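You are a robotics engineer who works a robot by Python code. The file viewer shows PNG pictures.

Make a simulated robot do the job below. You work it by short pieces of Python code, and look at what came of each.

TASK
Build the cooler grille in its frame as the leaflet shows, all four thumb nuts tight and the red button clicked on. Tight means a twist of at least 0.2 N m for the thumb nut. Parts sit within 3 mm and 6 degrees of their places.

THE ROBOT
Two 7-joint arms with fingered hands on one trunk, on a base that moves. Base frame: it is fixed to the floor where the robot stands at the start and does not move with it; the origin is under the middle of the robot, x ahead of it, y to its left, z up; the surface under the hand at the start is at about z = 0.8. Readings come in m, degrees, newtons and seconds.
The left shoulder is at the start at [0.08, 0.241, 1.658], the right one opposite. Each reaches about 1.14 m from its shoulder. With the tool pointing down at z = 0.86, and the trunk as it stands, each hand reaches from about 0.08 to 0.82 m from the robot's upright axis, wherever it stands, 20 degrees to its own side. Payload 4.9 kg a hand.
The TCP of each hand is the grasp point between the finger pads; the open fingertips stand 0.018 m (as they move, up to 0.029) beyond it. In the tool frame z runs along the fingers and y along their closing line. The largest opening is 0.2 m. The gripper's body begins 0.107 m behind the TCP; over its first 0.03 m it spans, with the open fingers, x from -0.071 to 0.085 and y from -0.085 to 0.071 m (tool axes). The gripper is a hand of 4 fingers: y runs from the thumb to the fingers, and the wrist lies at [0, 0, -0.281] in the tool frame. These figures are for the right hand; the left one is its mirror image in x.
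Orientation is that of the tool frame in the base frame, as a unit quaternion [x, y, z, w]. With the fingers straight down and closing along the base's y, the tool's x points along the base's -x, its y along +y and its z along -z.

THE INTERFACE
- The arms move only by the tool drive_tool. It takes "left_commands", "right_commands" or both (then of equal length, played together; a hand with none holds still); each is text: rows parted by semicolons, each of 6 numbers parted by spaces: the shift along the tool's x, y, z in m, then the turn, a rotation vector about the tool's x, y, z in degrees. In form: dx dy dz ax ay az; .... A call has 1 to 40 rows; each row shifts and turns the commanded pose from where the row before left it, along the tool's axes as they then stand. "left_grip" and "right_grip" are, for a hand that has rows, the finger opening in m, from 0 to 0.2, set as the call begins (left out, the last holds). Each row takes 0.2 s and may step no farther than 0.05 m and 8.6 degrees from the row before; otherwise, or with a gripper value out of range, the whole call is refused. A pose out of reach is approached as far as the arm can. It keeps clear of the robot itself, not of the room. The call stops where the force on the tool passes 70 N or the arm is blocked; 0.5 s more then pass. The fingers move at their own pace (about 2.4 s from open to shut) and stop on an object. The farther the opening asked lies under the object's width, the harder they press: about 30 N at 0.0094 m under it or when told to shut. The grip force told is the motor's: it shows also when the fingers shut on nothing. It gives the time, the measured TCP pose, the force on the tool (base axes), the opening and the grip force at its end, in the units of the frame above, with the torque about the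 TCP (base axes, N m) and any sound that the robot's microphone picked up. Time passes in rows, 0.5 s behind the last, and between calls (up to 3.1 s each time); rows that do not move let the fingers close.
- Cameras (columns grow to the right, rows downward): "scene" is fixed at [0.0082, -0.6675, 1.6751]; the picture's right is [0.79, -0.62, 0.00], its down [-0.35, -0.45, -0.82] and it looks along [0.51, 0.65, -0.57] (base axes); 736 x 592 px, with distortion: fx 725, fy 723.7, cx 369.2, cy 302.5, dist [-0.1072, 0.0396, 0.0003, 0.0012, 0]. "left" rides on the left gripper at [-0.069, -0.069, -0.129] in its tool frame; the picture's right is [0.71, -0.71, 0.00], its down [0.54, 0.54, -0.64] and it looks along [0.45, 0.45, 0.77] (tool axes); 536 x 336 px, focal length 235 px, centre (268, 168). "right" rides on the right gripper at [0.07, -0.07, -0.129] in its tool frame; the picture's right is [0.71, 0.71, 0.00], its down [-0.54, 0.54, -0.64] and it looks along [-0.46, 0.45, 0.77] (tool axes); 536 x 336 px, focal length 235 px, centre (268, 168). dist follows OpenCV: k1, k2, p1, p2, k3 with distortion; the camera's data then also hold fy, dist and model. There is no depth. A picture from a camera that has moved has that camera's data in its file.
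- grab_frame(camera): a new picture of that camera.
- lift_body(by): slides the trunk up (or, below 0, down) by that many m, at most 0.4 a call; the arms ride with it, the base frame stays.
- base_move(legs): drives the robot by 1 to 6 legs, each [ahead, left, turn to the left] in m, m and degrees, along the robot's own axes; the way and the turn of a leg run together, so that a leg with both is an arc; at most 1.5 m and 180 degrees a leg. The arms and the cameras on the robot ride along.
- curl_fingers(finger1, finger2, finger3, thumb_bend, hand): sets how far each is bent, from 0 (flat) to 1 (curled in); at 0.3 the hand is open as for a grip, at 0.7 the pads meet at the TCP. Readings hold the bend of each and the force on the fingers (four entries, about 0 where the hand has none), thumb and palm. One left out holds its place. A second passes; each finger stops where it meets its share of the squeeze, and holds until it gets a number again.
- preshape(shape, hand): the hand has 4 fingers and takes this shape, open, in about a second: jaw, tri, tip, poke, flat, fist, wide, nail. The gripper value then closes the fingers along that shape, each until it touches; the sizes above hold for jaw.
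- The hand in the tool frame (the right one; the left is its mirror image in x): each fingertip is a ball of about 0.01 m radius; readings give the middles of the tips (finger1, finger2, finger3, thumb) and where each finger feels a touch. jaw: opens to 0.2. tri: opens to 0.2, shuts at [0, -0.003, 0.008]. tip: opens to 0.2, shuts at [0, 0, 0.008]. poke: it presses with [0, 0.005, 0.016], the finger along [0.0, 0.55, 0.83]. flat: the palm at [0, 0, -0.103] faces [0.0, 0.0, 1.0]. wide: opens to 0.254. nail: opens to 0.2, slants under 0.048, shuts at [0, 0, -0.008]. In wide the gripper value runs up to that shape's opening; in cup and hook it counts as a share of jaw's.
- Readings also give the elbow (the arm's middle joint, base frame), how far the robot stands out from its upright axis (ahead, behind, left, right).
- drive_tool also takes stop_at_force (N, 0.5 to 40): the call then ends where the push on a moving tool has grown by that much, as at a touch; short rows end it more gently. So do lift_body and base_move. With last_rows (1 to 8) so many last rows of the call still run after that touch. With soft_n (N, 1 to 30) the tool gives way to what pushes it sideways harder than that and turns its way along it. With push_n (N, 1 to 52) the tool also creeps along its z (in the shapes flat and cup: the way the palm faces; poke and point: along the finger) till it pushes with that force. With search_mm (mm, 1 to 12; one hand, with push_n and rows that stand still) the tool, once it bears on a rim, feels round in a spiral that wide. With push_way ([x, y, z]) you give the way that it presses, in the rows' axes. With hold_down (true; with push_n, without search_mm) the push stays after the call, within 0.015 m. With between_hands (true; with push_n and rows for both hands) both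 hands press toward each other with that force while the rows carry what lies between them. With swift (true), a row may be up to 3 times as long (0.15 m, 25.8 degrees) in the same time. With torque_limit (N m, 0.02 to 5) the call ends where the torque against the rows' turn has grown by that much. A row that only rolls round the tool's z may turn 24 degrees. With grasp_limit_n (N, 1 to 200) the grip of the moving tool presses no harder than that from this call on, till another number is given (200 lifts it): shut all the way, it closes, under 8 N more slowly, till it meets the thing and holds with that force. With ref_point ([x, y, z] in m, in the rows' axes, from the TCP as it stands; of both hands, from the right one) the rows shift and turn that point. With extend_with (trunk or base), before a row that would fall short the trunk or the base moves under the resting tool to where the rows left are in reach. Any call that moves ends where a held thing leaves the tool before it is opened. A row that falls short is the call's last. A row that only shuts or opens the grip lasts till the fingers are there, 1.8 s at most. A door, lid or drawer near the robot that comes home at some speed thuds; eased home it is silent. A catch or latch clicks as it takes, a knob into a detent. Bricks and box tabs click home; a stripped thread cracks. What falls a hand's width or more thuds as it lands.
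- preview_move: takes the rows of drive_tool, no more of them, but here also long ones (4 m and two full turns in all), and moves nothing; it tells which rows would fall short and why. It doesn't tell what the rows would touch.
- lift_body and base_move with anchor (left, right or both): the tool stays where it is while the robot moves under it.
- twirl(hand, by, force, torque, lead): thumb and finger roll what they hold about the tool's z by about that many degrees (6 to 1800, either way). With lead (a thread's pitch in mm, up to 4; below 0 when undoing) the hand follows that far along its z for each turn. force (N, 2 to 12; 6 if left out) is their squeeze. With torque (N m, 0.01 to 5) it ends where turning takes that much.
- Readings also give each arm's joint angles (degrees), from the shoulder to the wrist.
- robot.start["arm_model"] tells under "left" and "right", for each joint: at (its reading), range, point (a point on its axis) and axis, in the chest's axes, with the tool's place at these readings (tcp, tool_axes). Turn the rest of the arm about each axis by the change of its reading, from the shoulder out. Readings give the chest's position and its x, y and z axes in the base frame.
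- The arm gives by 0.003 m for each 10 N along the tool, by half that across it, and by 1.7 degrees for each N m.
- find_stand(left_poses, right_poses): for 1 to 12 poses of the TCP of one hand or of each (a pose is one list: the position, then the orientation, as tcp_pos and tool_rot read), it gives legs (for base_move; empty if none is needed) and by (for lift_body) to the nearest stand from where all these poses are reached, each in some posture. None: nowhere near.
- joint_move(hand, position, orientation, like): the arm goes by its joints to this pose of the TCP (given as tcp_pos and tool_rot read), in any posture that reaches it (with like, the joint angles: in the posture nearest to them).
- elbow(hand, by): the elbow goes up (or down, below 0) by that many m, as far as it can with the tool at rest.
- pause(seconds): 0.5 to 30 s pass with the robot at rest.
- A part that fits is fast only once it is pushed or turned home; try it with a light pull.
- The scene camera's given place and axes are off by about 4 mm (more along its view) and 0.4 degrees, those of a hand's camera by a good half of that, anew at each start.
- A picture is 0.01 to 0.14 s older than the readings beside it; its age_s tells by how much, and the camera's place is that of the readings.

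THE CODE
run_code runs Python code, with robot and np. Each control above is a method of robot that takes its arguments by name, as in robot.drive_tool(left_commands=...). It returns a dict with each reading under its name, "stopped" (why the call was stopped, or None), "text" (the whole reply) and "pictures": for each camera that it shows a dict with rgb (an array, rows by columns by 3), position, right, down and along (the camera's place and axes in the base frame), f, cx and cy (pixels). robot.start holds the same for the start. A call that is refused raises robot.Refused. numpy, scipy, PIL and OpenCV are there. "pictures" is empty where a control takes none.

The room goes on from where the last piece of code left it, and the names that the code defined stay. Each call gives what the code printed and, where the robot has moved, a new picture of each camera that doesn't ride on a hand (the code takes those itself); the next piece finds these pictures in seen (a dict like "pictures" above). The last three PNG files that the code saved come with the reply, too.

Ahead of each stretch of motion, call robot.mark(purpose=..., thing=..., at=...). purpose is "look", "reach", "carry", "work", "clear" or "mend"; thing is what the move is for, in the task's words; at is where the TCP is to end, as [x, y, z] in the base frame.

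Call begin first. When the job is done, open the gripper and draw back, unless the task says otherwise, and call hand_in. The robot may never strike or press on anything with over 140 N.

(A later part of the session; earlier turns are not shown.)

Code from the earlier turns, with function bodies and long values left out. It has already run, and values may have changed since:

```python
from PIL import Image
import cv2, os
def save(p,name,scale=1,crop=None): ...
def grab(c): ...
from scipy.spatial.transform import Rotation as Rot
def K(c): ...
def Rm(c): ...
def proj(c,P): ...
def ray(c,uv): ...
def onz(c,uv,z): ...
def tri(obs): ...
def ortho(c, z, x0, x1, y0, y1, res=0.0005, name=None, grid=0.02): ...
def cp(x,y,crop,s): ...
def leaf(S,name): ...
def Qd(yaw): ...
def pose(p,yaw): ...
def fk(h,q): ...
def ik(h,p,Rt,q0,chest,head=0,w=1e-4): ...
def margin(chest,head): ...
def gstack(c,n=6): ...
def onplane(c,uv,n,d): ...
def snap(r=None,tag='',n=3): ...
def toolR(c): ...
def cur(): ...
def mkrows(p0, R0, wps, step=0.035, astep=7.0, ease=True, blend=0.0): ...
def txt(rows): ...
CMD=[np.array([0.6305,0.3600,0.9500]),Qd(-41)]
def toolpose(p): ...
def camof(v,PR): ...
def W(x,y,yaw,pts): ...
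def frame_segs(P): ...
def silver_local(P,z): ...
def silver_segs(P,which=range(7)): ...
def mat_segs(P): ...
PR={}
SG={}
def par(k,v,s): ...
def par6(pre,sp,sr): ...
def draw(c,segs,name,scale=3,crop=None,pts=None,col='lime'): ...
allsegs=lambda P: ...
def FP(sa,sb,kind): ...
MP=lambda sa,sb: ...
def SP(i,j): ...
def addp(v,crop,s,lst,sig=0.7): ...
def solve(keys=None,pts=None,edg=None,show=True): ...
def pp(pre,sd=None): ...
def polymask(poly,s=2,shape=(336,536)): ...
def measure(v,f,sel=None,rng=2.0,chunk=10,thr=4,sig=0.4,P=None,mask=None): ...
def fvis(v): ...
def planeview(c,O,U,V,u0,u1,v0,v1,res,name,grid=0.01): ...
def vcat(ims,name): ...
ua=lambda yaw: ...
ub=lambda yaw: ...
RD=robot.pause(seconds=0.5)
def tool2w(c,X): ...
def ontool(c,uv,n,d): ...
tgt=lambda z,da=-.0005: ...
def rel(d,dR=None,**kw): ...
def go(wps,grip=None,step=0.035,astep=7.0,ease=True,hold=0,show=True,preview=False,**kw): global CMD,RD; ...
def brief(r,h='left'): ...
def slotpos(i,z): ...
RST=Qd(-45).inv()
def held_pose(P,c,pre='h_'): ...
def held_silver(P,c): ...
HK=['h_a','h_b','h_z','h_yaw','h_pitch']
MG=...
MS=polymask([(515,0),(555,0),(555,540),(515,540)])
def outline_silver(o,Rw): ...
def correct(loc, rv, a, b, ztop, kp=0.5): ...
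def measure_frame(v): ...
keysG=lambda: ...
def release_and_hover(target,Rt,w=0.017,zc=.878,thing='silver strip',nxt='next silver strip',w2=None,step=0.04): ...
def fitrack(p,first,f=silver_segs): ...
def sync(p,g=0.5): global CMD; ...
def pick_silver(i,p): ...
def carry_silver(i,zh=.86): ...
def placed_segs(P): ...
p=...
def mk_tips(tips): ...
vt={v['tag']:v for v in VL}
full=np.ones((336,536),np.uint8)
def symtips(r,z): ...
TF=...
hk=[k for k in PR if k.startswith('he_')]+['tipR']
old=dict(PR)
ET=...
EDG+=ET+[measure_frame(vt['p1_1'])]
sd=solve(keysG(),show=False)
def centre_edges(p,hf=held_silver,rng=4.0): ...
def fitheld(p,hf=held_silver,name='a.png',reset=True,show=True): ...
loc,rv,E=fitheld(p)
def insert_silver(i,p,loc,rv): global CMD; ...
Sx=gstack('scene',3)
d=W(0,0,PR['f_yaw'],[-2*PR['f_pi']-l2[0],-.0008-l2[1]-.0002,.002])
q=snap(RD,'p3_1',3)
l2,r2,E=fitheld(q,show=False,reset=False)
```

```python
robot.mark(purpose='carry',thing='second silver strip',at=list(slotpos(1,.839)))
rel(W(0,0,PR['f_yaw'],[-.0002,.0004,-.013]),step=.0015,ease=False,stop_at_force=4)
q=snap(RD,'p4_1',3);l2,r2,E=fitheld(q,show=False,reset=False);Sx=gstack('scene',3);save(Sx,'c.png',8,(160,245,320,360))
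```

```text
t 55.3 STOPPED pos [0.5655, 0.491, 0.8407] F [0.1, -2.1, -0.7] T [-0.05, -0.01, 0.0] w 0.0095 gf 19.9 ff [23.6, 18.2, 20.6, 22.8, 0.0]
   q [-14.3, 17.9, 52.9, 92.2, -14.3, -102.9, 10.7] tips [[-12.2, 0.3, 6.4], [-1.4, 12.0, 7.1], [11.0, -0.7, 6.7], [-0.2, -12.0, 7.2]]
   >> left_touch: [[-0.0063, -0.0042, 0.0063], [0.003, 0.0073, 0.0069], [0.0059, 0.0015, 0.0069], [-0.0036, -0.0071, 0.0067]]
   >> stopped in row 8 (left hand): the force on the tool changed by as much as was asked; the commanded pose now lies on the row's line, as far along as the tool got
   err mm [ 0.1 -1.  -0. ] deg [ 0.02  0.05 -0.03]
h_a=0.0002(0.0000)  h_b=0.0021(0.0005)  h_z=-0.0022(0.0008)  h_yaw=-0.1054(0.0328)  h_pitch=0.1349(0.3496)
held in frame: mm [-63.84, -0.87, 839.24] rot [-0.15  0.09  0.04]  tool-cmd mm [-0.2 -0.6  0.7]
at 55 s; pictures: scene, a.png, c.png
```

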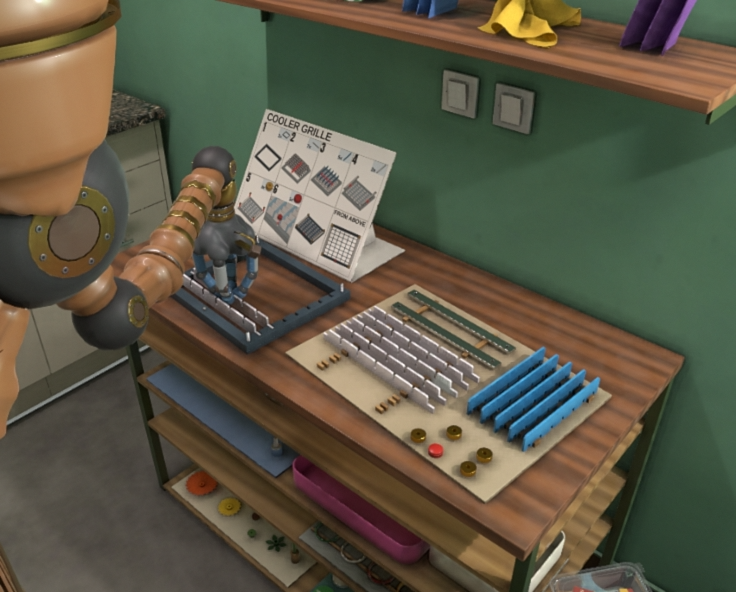

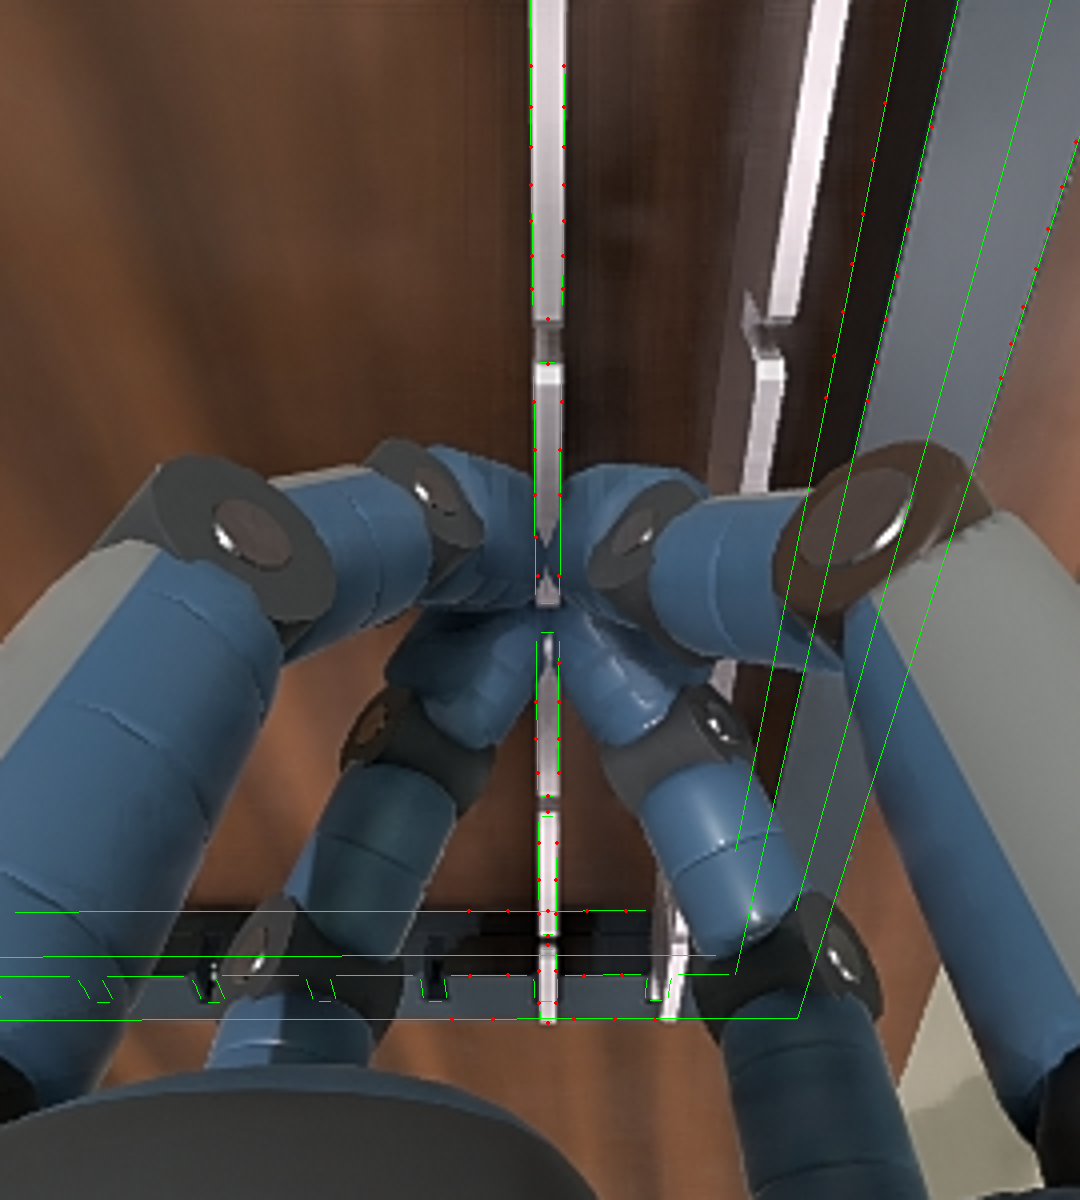

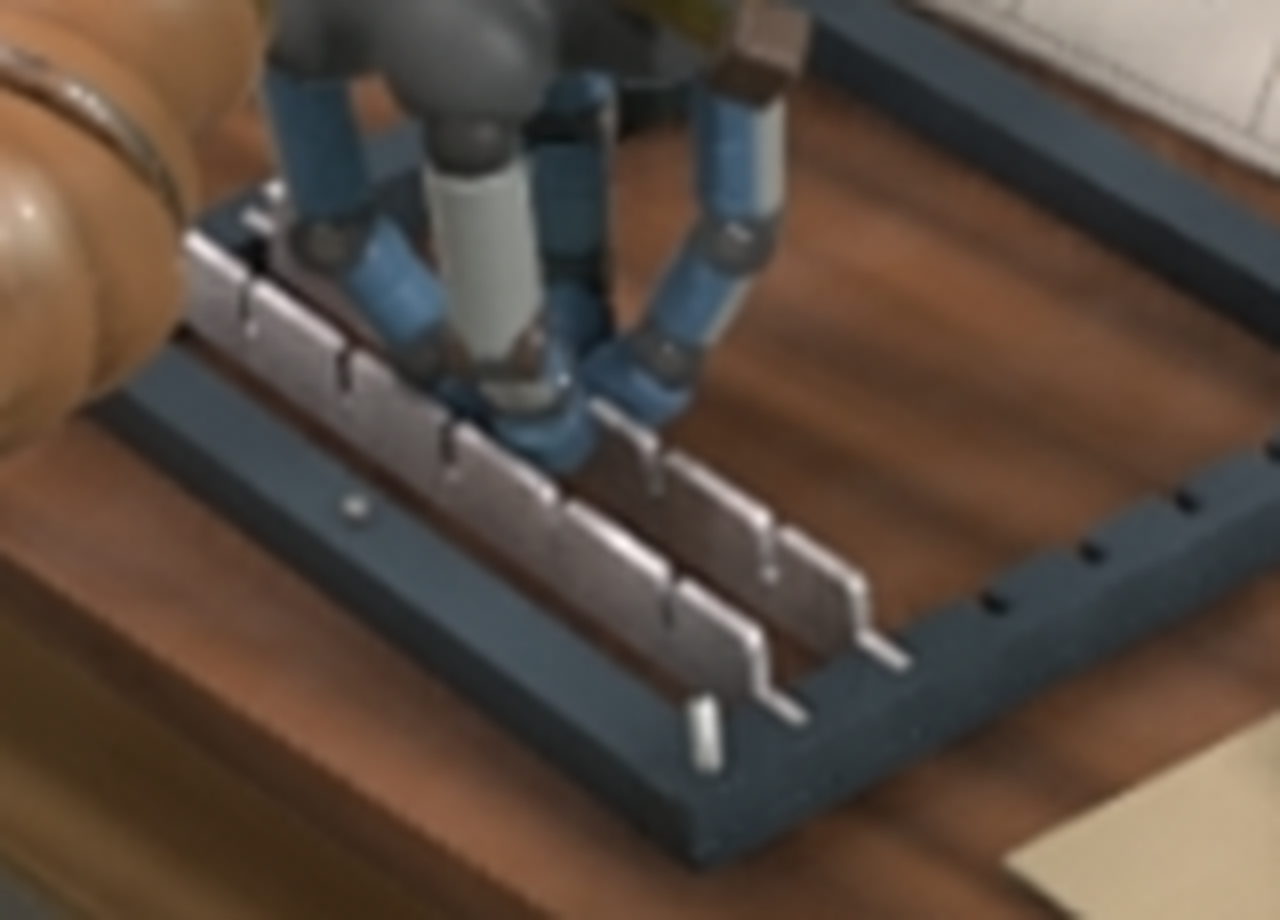

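```python
def pick_silver(i,p,dz=.0028):
    sync(p,.3);c=SP(i,2)(PR);y=PR['s_yaw']+PR['s%d_yaw'%i];g=c-ua(y)*.0003+ub(y)*.0005;Rt=Qd(y-45)
    go([(np.r_[g[:2],c[2]+.018],Rt),(np.r_[g[:2],c[2]+dz],Rt)],step=0.003,ease=False,stop_at_force=4,show=False)
    if RD['stopped'] or 'left_touch' in RD['text']: brief(RD)
    if CMD[0][2]>c[2]+.0055: return False
    rel([0,0,0],grip=0.0,grasp_limit_n=20,hold=1)
    return min(RD['left_finger forces'][:3]+RD['left_finger forces'][4:5])>5
def carry_silver(i,zh=.8615):
    T0=slotpos(i,zh)-ub(PR['f_yaw'])*.002;p0=CMD[0].copy();Rt=Qd(PR['f_yaw']-45+.2)
    robot.mark(purpose='carry',thing='silver strip %d'%(i+1),at=list(slotpos(i,.839)))
    go([(p0+[0,0,.036],CMD[1]),(p0+[-.005,.03,.046],CMD[1]),(T0+[.005,-.03,.024],Rt),(T0+[0,0,.014],Rt),(T0,Rt)],step=0.028,hold=2,show=False)
def fetch_silver(i):
    global p,loc,rv
    c=SP(i,2)(PR)
    release_and_hover(np.r_[c[:2],.861],Qd(PR['s_yaw']-45),thing='silver strip %d'%i,nxt='silver strip %d'%(i+1))
    p=snap(RD,'r%d'%i,3);d,dy=fitrack(p,i)
    if np.linalg.norm(d[:2])>.005: print('far off');return False
    if not pick_silver(i,p): print('pick failed');return False
    carry_silver(i);p=snap(RD,'p1_%d'%i,3);loc,rv,E=fitheld(p,show=False)
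    return True
fetch_silver(2)
```

```text
err mm [-0.4 -0.8 -0.4] deg [ 0.23 -0.03 -0.03]
t 60.5  pos [0.6626, 0.1245, 0.8617] F [-0.2, -0.4, -1.1] T [0.01, 0.01, 0.01] w 0.0165 gf 0.1 ff [0.6, 0.2, 0.2, 0.6, 0.1]
   q [-41.9, 23.1, 42.3, 86.0, -15.5, -103.0, 47.6] tips [[-16.5, -0.7, 6.8], [-1.3, 15.8, 6.7], [15.0, -0.8, 8.1], [0.1, -14.8, 7.2]]
   >> left_touch: [[-0.0093, -0.0075, 0.0077], -, -, [-0.0057, -0.0089, 0.0071]]
   err mm [-1.3 -1.9  0.7] deg [-0.21  0.08 -0.  ]
strip rel. to tool mm [  0.67   2.12 -25.05] dyaw 0.4 n 114
   err mm [0.9 0.5 0. ] deg [-0.11  0.04 -0.06]
t 62.3 STOPPED pos [0.6643, 0.1274, 0.8508] F [-1.4, -0.7, 2.1] T [0.02, -0.03, 0.0] w 0.0155 gf 0.1 ff [1.7, 0.9, 0.4, 1.9, 0.1]
   q [-41.4, 23.0, 42.3, 84.5, -15.4, -101.6, 47.9] tips [[-15.0, 0.3, 7.7], [-1.3, 15.8, 6.7], [14.8, -0.7, 7.9], [0.1, -14.8, 7.2]]
   >> left_touch: [[-0.0095, -0.0049, 0.0112], [0.0047, 0.0104, 0.01], -, [-0.0065, -0.0101, 0.0088]]
   >> stopped in row 7 (left hand): the force on the tool changed by as much as was asked; the commanded pose now lies on the row's line, as far along as the tool got
pick failed
at 62 s; pictures: scene
```

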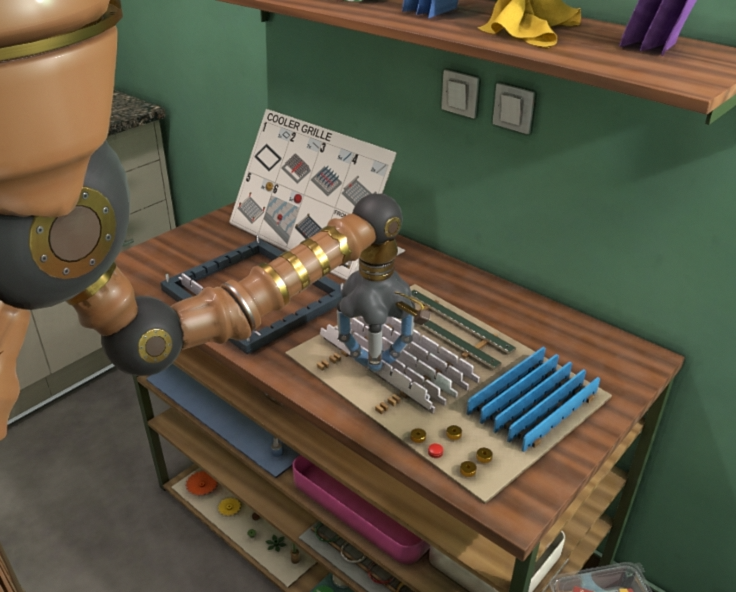

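```python
q=snap(RD,'x1',2);save(q,'l.png',2);Sx=gstack('scene',4);Sx['cal']='sc';NPL=2
PR['g_z']=.8385
draw(camof(Sx,PR),placed_segs(PR)[1],'c.png',8,(155,245,320,360));save(Sx,'b.png',8,(155,245,320,360))
```

```text
at 62 s; pictures: l.png, c.png, b.png
```

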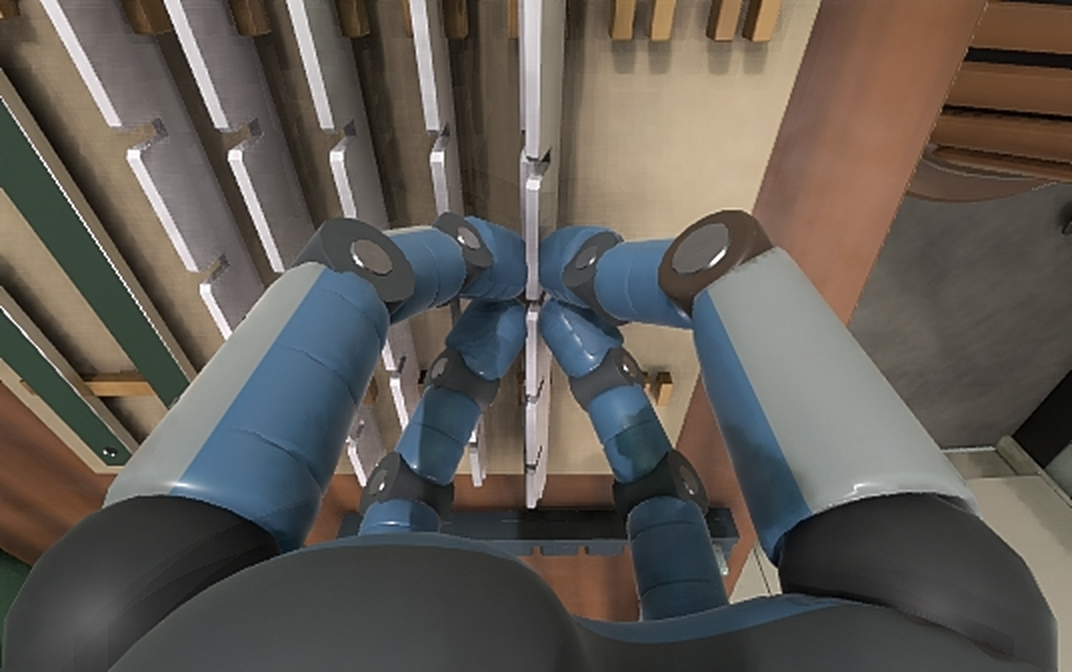

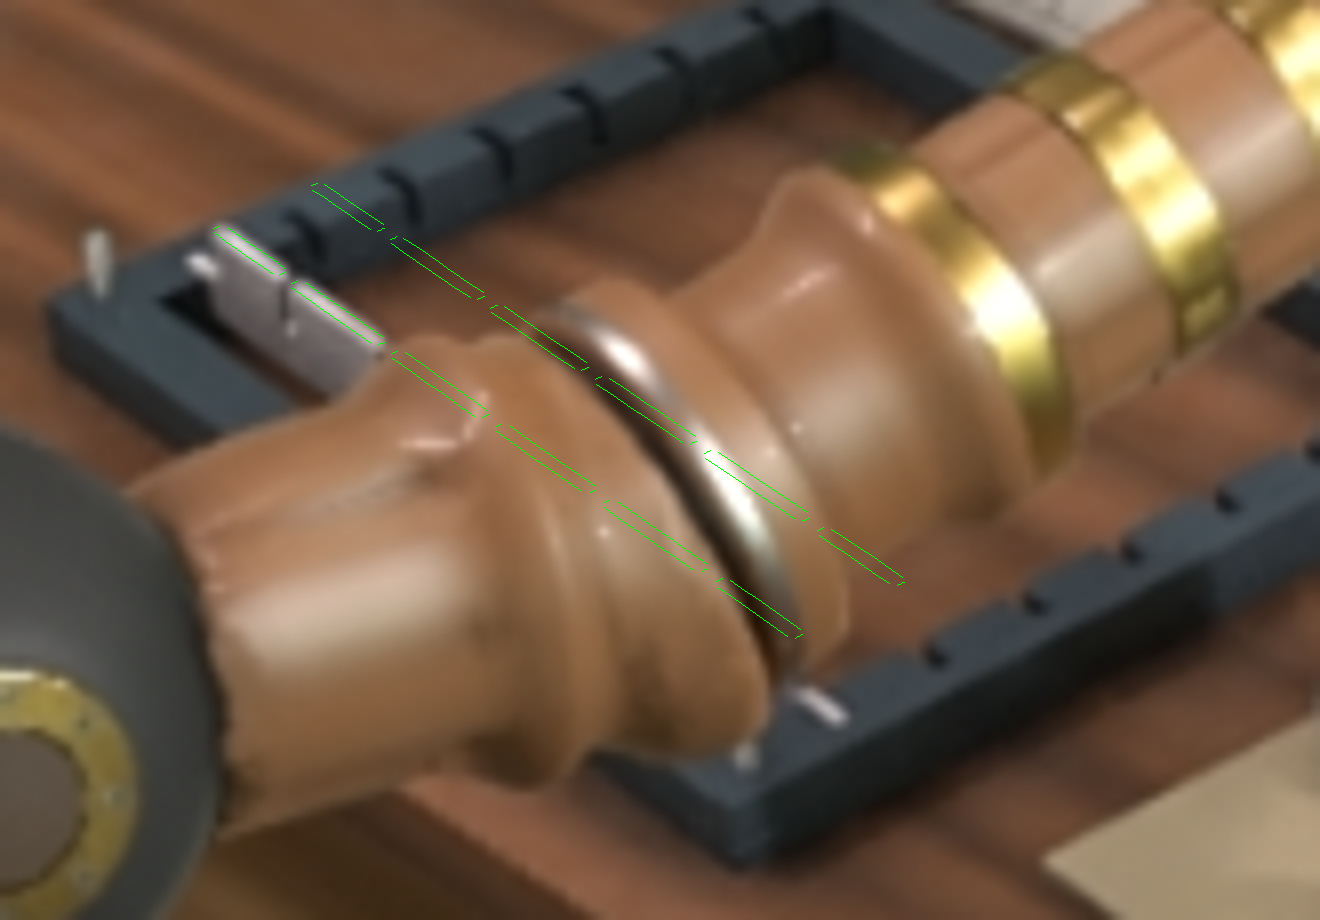

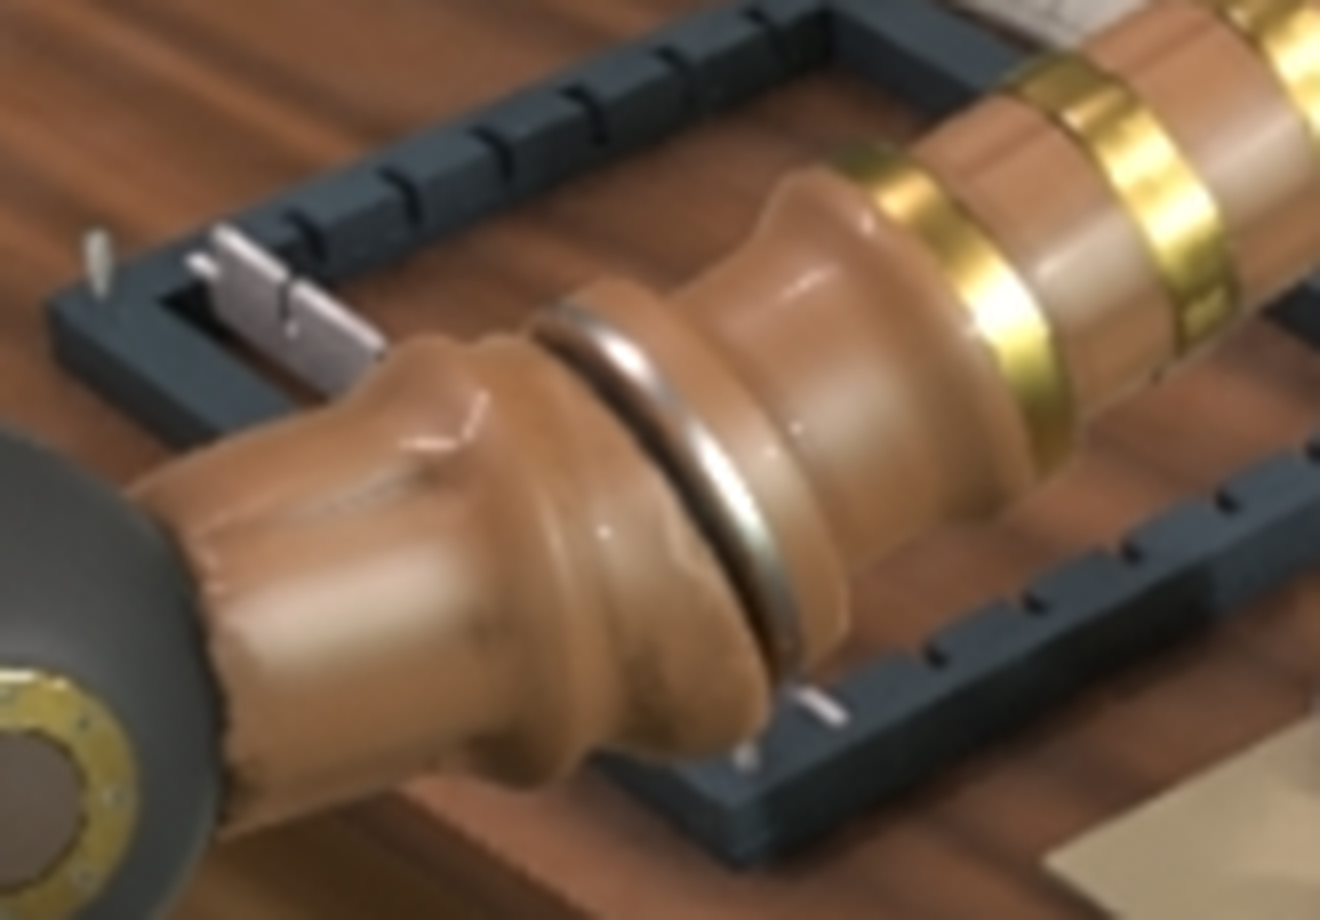

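```python
robot.mark(purpose='mend',thing='second silver strip, carried back by mistake',at=list(slotpos(1,.839)))
a=CMD[0].copy();ys=PR['s_yaw']
go([(a-ua(ys)*.002+[0,0,.002],CMD[1]),(a-ua(ys)*.003+[0,0,.006],CMD[1]),(a-ua(ys)*.004+[0,0,.028],CMD[1])],grip=0.0,grasp_limit_n=20,step=.004,ease=False)
q=snap(RD,'x2',3);save(q,'l.png',4,(130,0,400,300));Sx=gstack('scene',3);save(Sx,'b.png',6,(290,290,480,430))
```

```text
t 64.3  pos [0.6605, 0.1277, 0.878] F [-0.4, 0.2, -0.7] T [0.02, -0.02, 0.03] w 0.0147 gf 19.7 ff [16.9, 16.8, 19.4, 14.8, 0.1]
   q [-41.7, 23.0, 41.9, 88.4, -15.6, -105.4, 47.7] tips [[-13.2, 1.2, 5.9], [-2.7, 12.9, 5.5], [11.5, -2.0, 6.4], [0.1, -11.7, 4.9]]
   >> left_touch: [[-0.0073, -0.0012, 0.0105], [-0.0002, 0.0076, 0.0107], [0.0072, 0.0004, 0.011], [-0.002, -0.0081, 0.0063]]
   err mm [ 1.1  1.1 -0.8] deg [-0.11  0.04 -0.02]
at 64 s; pictures: scene, l.png, b.png
```

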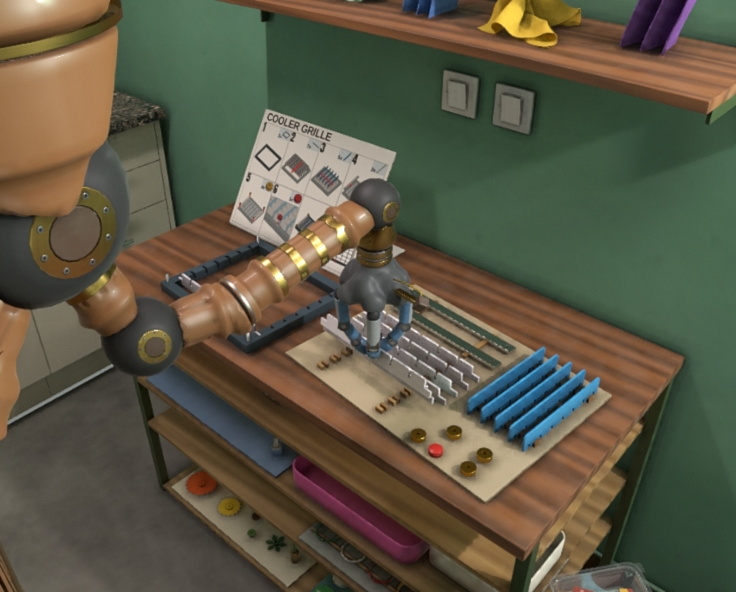

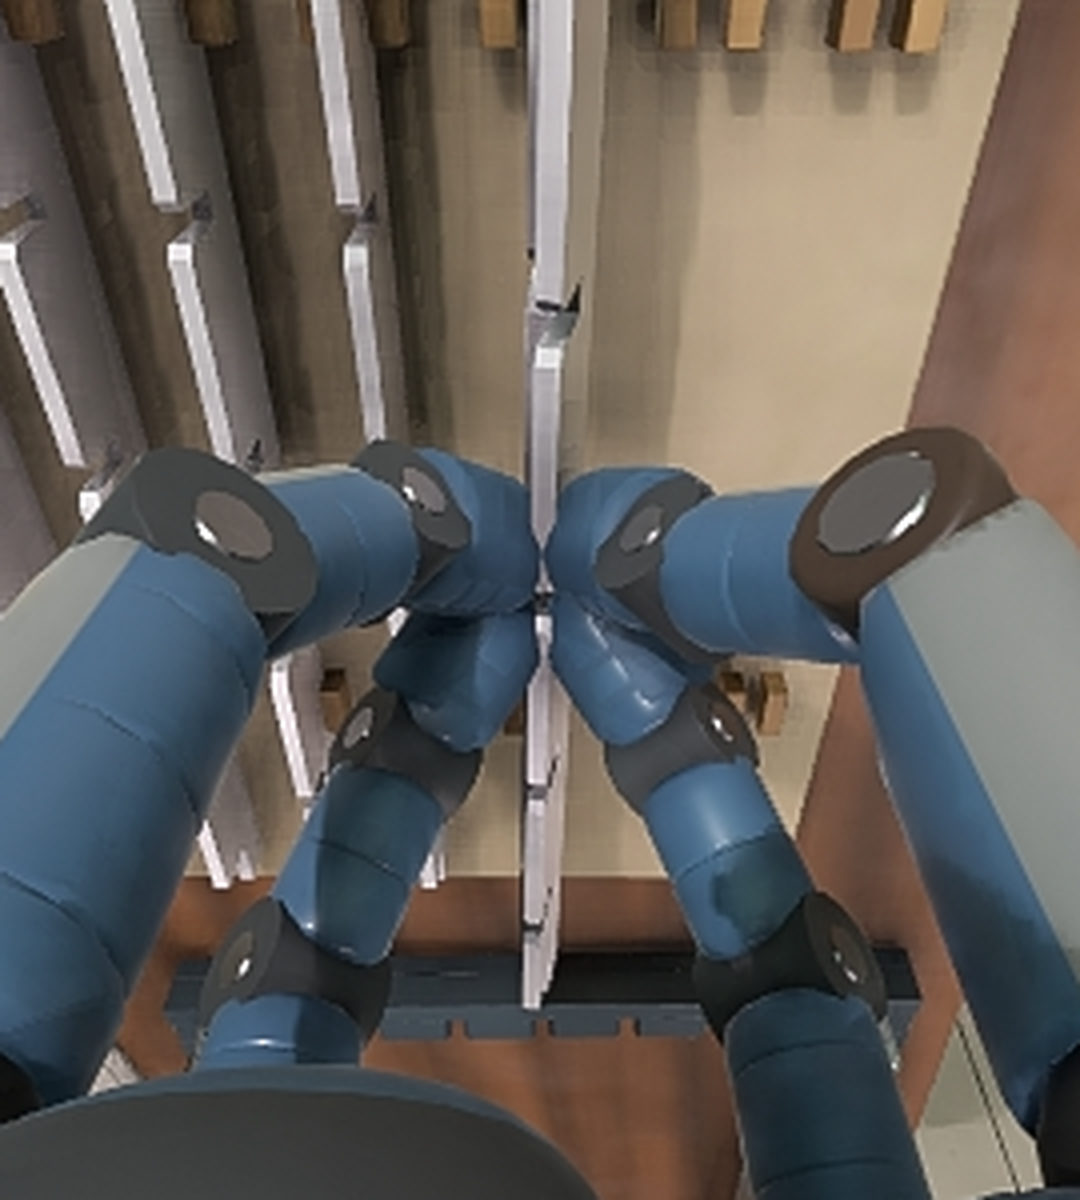

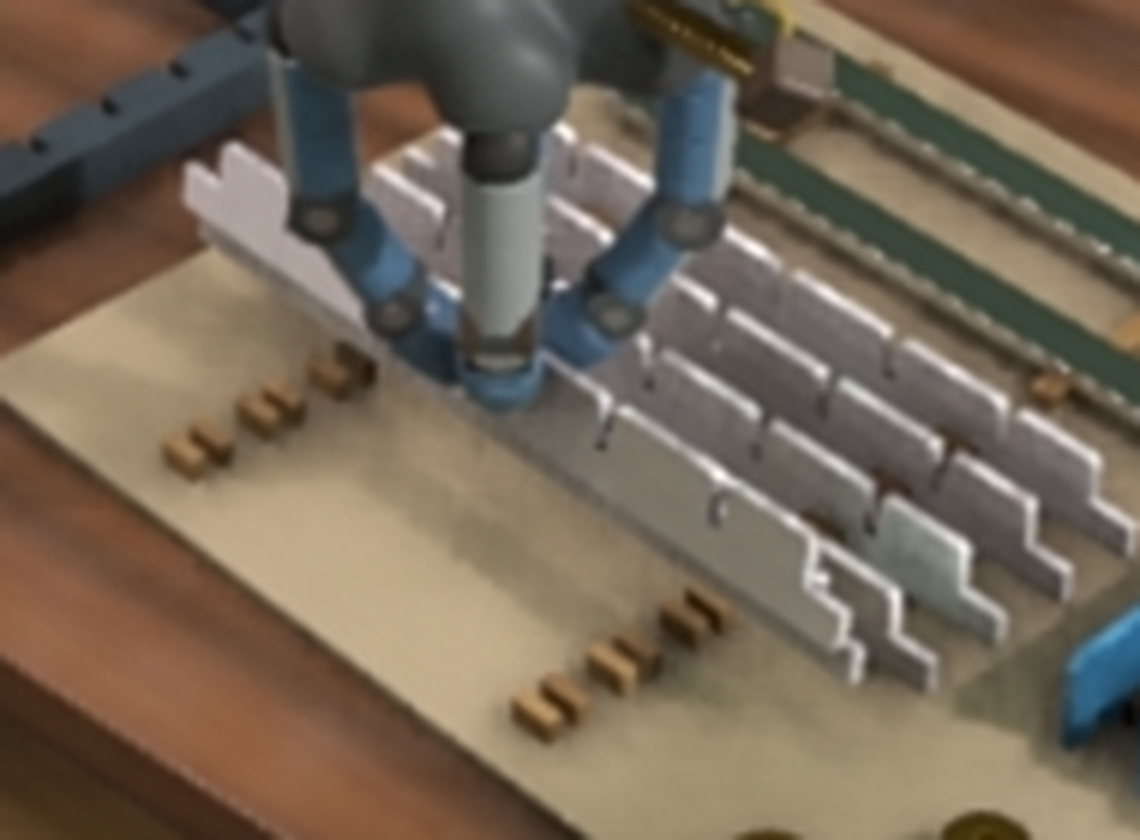

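```python
Sx=gstack('scene',10);Sx['cal']='sc';cS=camof(Sx,PR);ys=PR['s_yaw']
O=SP(2,2)(PR)*[1,1,0]
I1=planeview(cS,O-ub(ys)*.147,ua(ys),[0,0,1],-.03,.07,.80,.885,.0001,None)
I2=planeview(cS,O+ub(ys)*.147,ua(ys),[0,0,1],-.03,.04,.80,.885,.0001,None)
I=Image.new('RGB',(I1.width+I2.width,I1.height));I.paste(I1,(0,0));I.paste(I2,(I1.width,0));I.save('a.png')
q['mask']=MG;par6('vx2_',.0004,.08)
for rg in (2.5,1.3): E=[measure(q,silver_segs,lambda n:int(n[-1])>=3,rng=rg,thr=12),measure(q,mat_segs,lambda n:n in('m0','m1'),rng=2,thr=10)];solve([k for k in PR if k.startswith('vx2_')],[],E,show=False)
c=camof(q,PR);print('tool in rack coords',W(0,0,-ys,c['tool'][0]-O)*1e3,(Rot.from_euler('z',-ys,degrees=True)*c['tool'][1]*RST).as_rotvec(degrees=True))
save(q,'b.png',10,(235,0,300,130))
f=lambda x,y,z:W(0,0,-ys,onz(c,cp(x,y,(130,0),4),z)-O).round(4)
print('2nd top',f(551,10,.874),f(548,360,.874),f(536,790,.874),f(532,1005,.874))
print('bottom edge if 2nd',f(608,10,.845),f(588,420,.845),f(563,850,.845))
print('blocks',f(516,45,.815),f(480,45,.815),f(727,45,.815),f(762,45,.815),f(697,45,.815),f(662,45,.815))
```

```text
tool in rack coords [ -3.42020221   2.55649629 878.02530883] [-0.05481794  0.08253358  0.55671277]
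2nd top [-0.003 -0.081  0.874] [-0.003 -0.04   0.874] [-0.0012  0.0498  0.874 ] [-2.000e-04  1.316e-01  8.740e-01]
bottom edge if 2nd [-0.0111 -0.0786  0.845 ] [-0.0105 -0.0174  0.845 ] [-0.0081  0.1043  0.845 ]
blocks [ 0.0026 -0.071   0.815 ] [ 0.0087 -0.0709  0.815 ] [-0.0332 -0.0714  0.815 ] [-0.0391 -0.0715  0.815 ] [-0.0281 -0.0714  0.815 ] [-0.0221 -0.0713  0.815 ]
at 64 s; pictures: a.png, b.png
```

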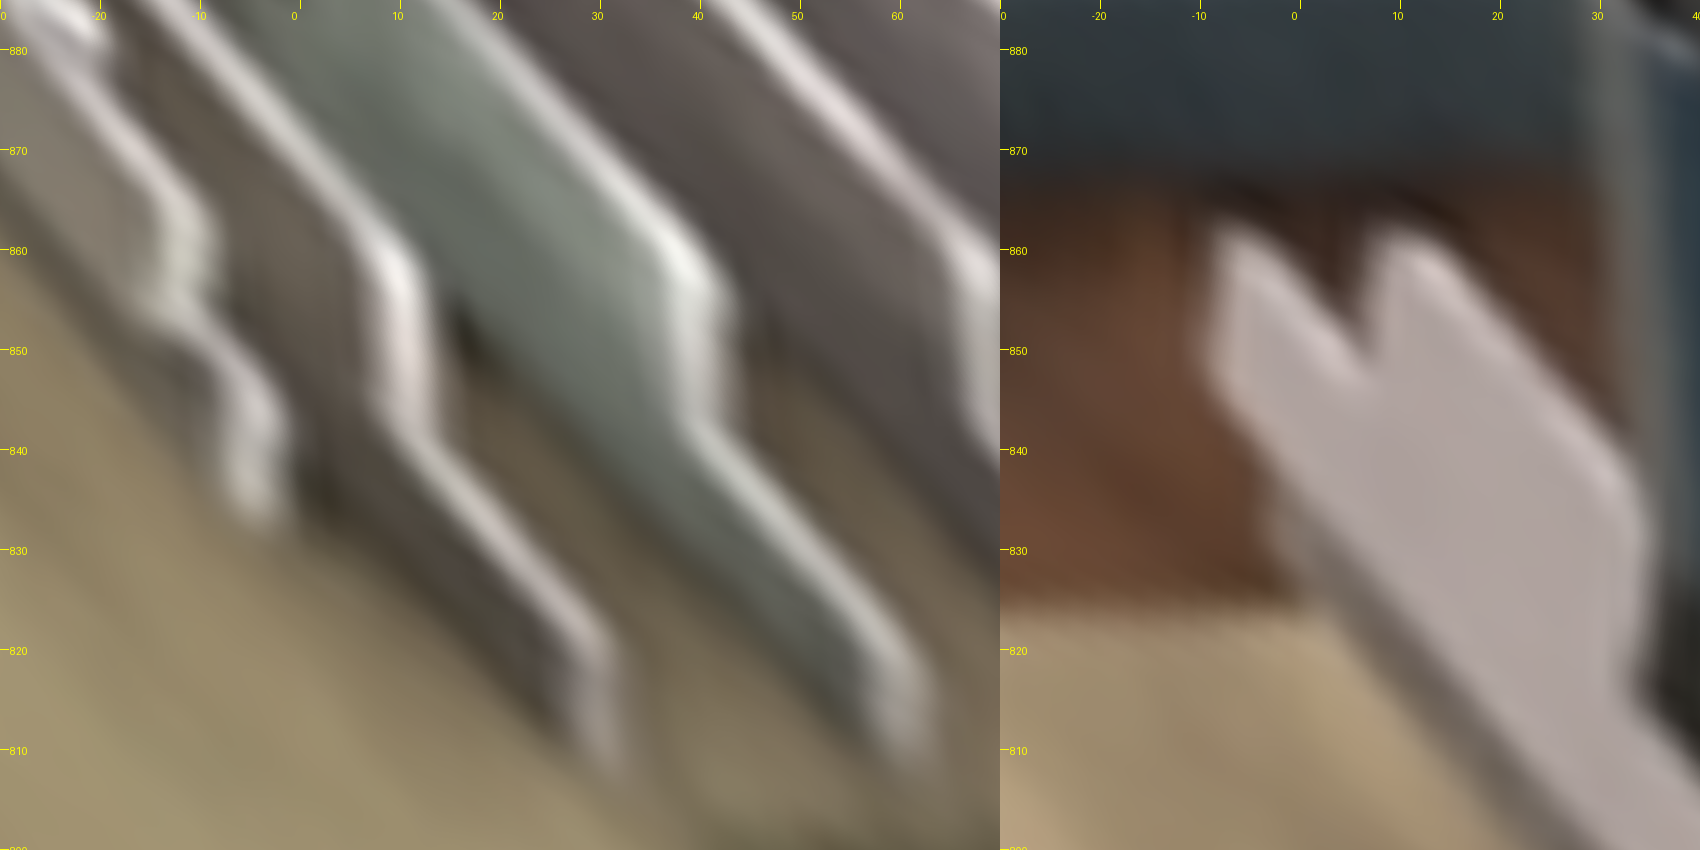

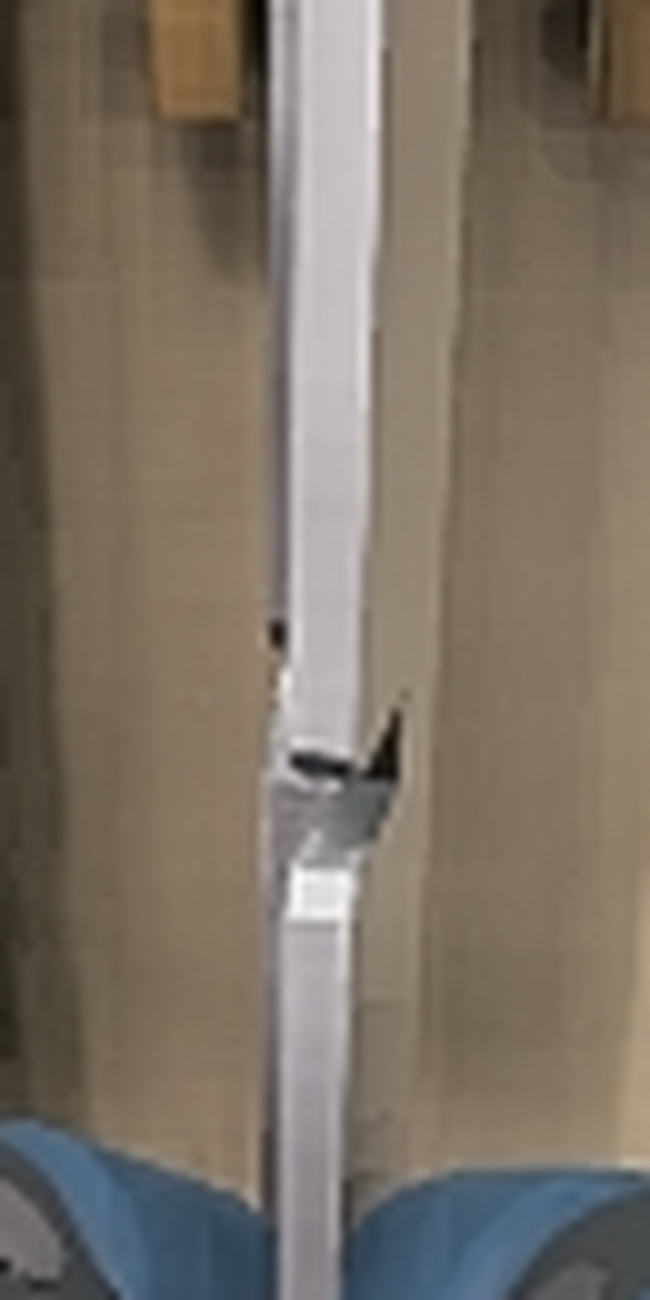

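```python
robot.mark(purpose='mend',thing='third silver strip back into its blocks',at=list(O+[0,0,.852]))
sync(q,0.0)
dR=Rot.from_rotvec(ub(ys)*-4,degrees=True)*Rot.from_euler('z',.72,degrees=True)
go([(CMD[0]+[0,0,-.014]-ub(ys)*.001,dR*CMD[1])],step=.003,ease=False,hold=1)
def endviews(name,za=.80,zb=.87):
    Sx=gstack('scene',10);Sx['cal']='sc';cS=camof(Sx,PR)
    I1=planeview(cS,O-ub(ys)*.147,ua(ys),[0,0,1],-.03,.05,za,zb,.0001,None)
    I2=planeview(cS,O+ub(ys)*.147,ua(ys),[0,0,1],-.03,.04,za,zb,.0001,None)
    I=Image.new('RGB',(I1.width+I2.width,I1.height));I.paste(I1,(0,0));I.paste(I2,(I1.width,0));I.save(name);return Sx
Sx=endviews('a.png');save(Sx,'c.png',6,(290,290,480,430))
q=snap(RD,'x3',3);q['mask']=MG;par6('vx3_',.0004,.08)
for rg in (2.5,1.3): E=[measure(q,silver_segs,lambda n:int(n[-1])>=3,rng=rg,thr=12),measure(q,mat_segs,lambda n:n in('m0','m1'),rng=2,thr=10)];solve([k for k in PR if k.startswith('vx3_')],[],E,show=False)
c=camof(q,PR);print('tool in rack coords',W(0,0,-ys,c['tool'][0]-O)*1e3)
ln=lambda a,z:[O+ua(ys)*a-ub(ys)*.147+[0,0,z],O+ua(ys)*a+ub(ys)*.147+[0,0,z]]
draw(c,[ln(.002,.849),ln(-.002,.849)],'b.png',5,(200,0,340,270))
```

```text
t 65.6  pos [0.6599, 0.1258, 0.8651] F [-0.7, -0.1, -0.9] T [0.03, -0.01, -0.01] w 0.0146 gf 20.0 ff [17.1, 18.0, 20.8, 15.0, 0.2]
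   q [-43.7, 20.0, 42.1, 90.1, -13.9, -100.8, 50.0] tips [[-13.2, 1.2, 5.9], [-2.7, 12.9, 5.5], [11.5, -2.0, 6.4], [0.1, -11.7, 4.9]]
   >> left_touch: [[-0.0083, -0.0016, 0.0096], [0.0002, 0.0084, 0.0096], [0.0072, 0.0012, 0.0113], [-0.0019, -0.0083, 0.0064]]
   err mm [-0.3 -2.   1.1] deg [-0.14  0.03 -0.06]
tool in rack coords [-3.08276134e+00  8.57519313e-01  8.64827741e+02]
at 66 s; pictures: scene, a.png, c.png, b.png
```

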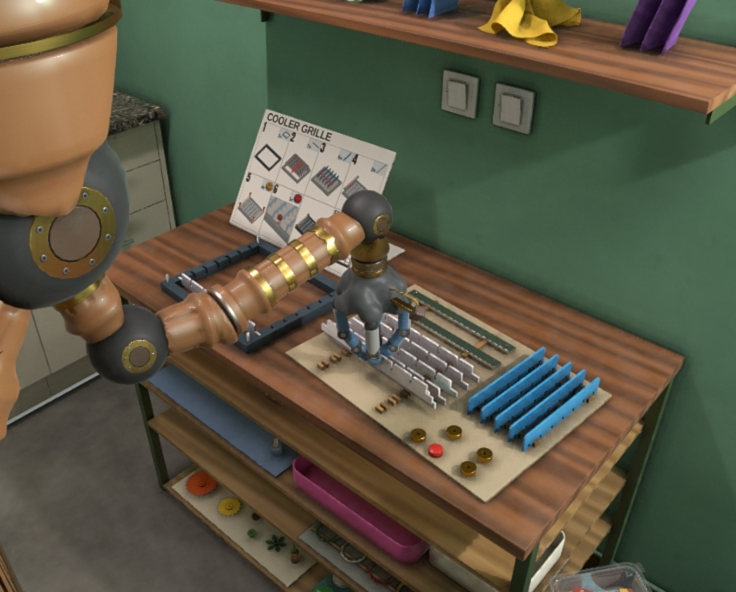

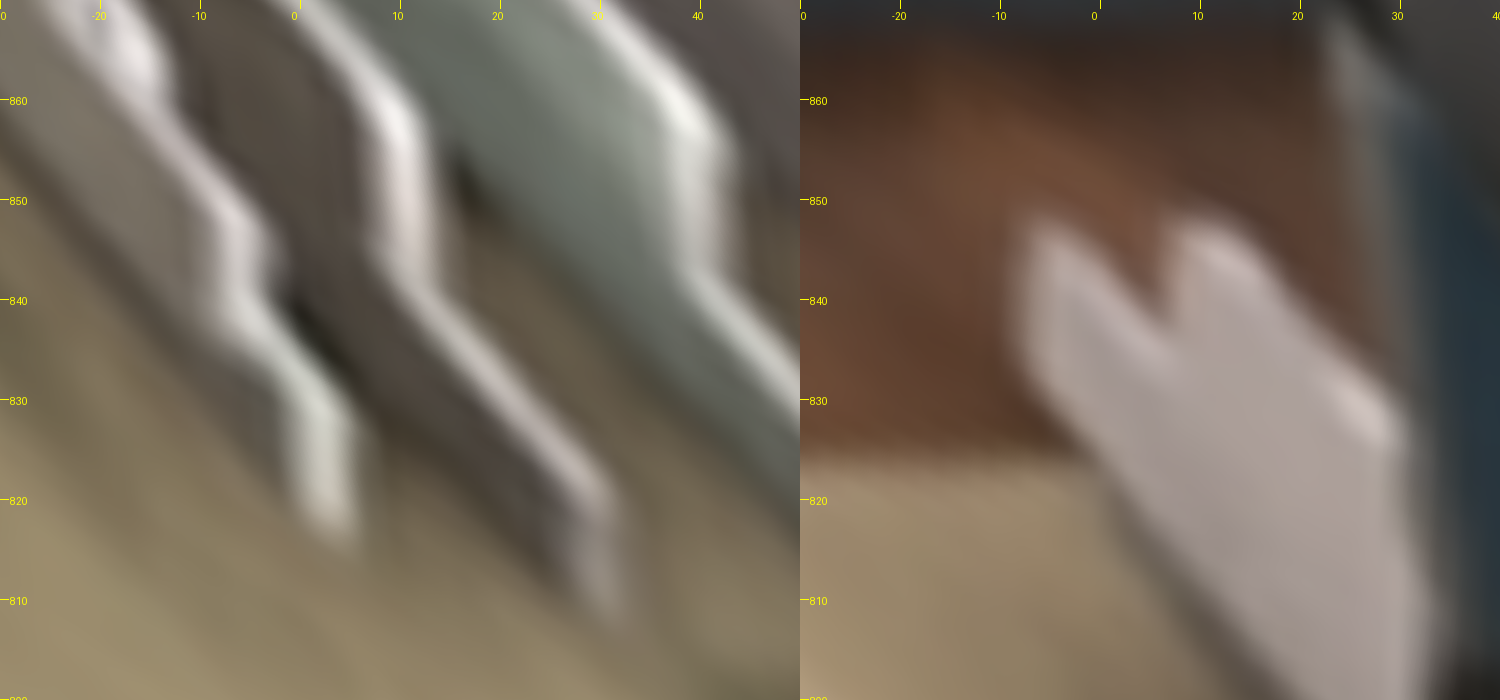

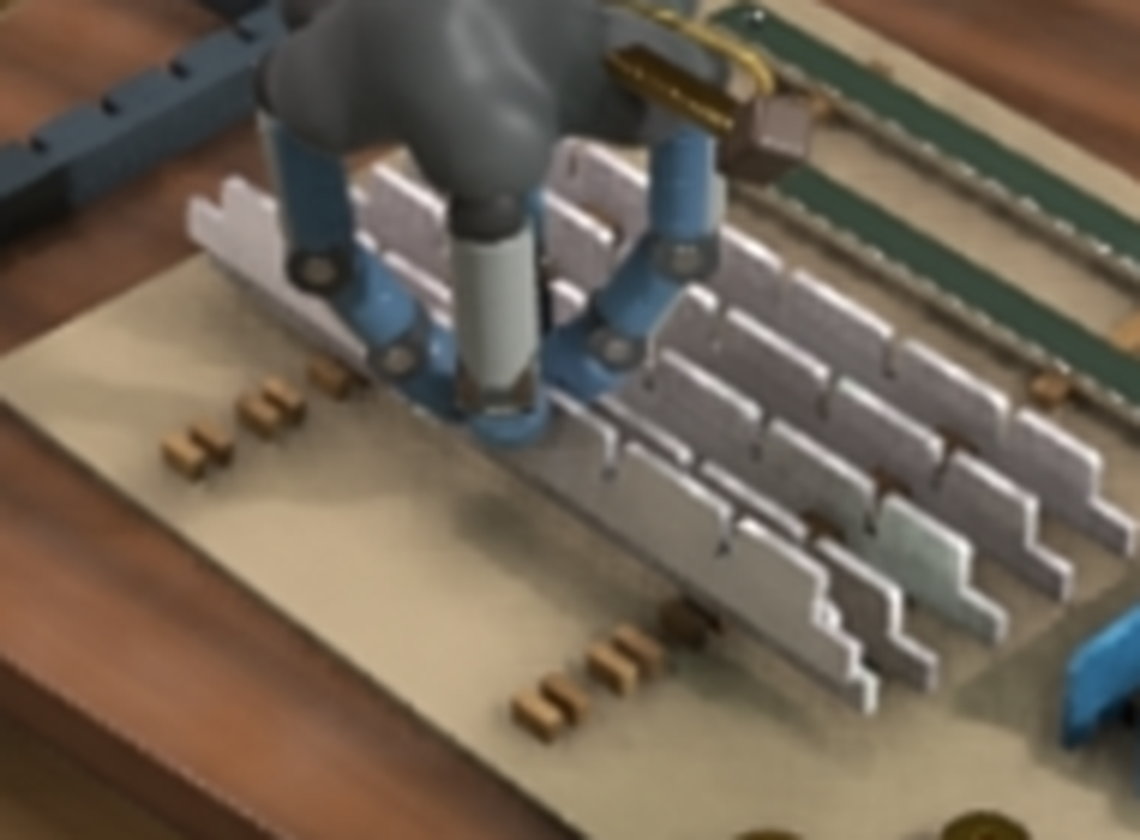

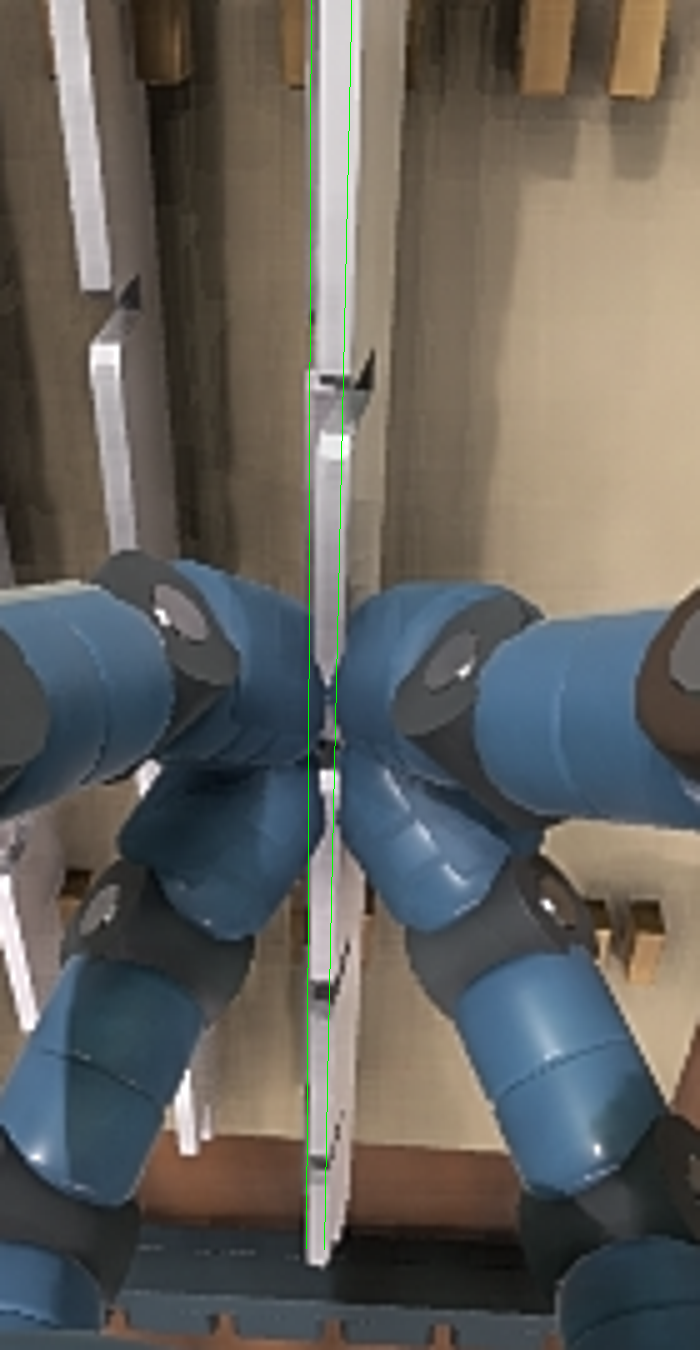

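```python
rel(-ua(ys)*.0003+[0,0,-.0135],step=.0008,ease=False,stop_at_force=2.5)
Sx=endviews('a.png');save(Sx,'c.png',6,(290,290,480,430))
q=snap(RD,'x4',3);save(q,'b.png',5,(200,0,340,270))
```

```text
t 66.7 STOPPED pos [0.6598, 0.1267, 0.8641] F [-0.6, 0.6, 0.3] T [0.04, -0.01, 0.0] w 0.0146 gf 20.3 ff [17.4, 19.3, 22.1, 15.4, 0.0]
   q [-43.8, 19.9, 42.1, 90.2, -13.9, -100.8, 50.2] tips [[-13.2, 1.2, 5.9], [-2.0, 11.5, 6.4], [11.5, -2.0, 6.4], [0.2, -12.8, 5.5]]
   >> left_touch: [[-0.0077, -0.0014, 0.0092], [0.0014, 0.009, 0.0112], [0.0071, 0.0016, 0.0124], [-0.0021, -0.0091, 0.0056]]
   >> stopped in row 3 (left hand): the force on the tool changed by as much as was asked; the commanded pose now lies on the row's line, as far along as the tool got
   err mm [-0.4 -1.1  0. ] deg [ 0.01  0.1  -0.16]
at 67 s; pictures: scene, a.png, c.png, b.png
```

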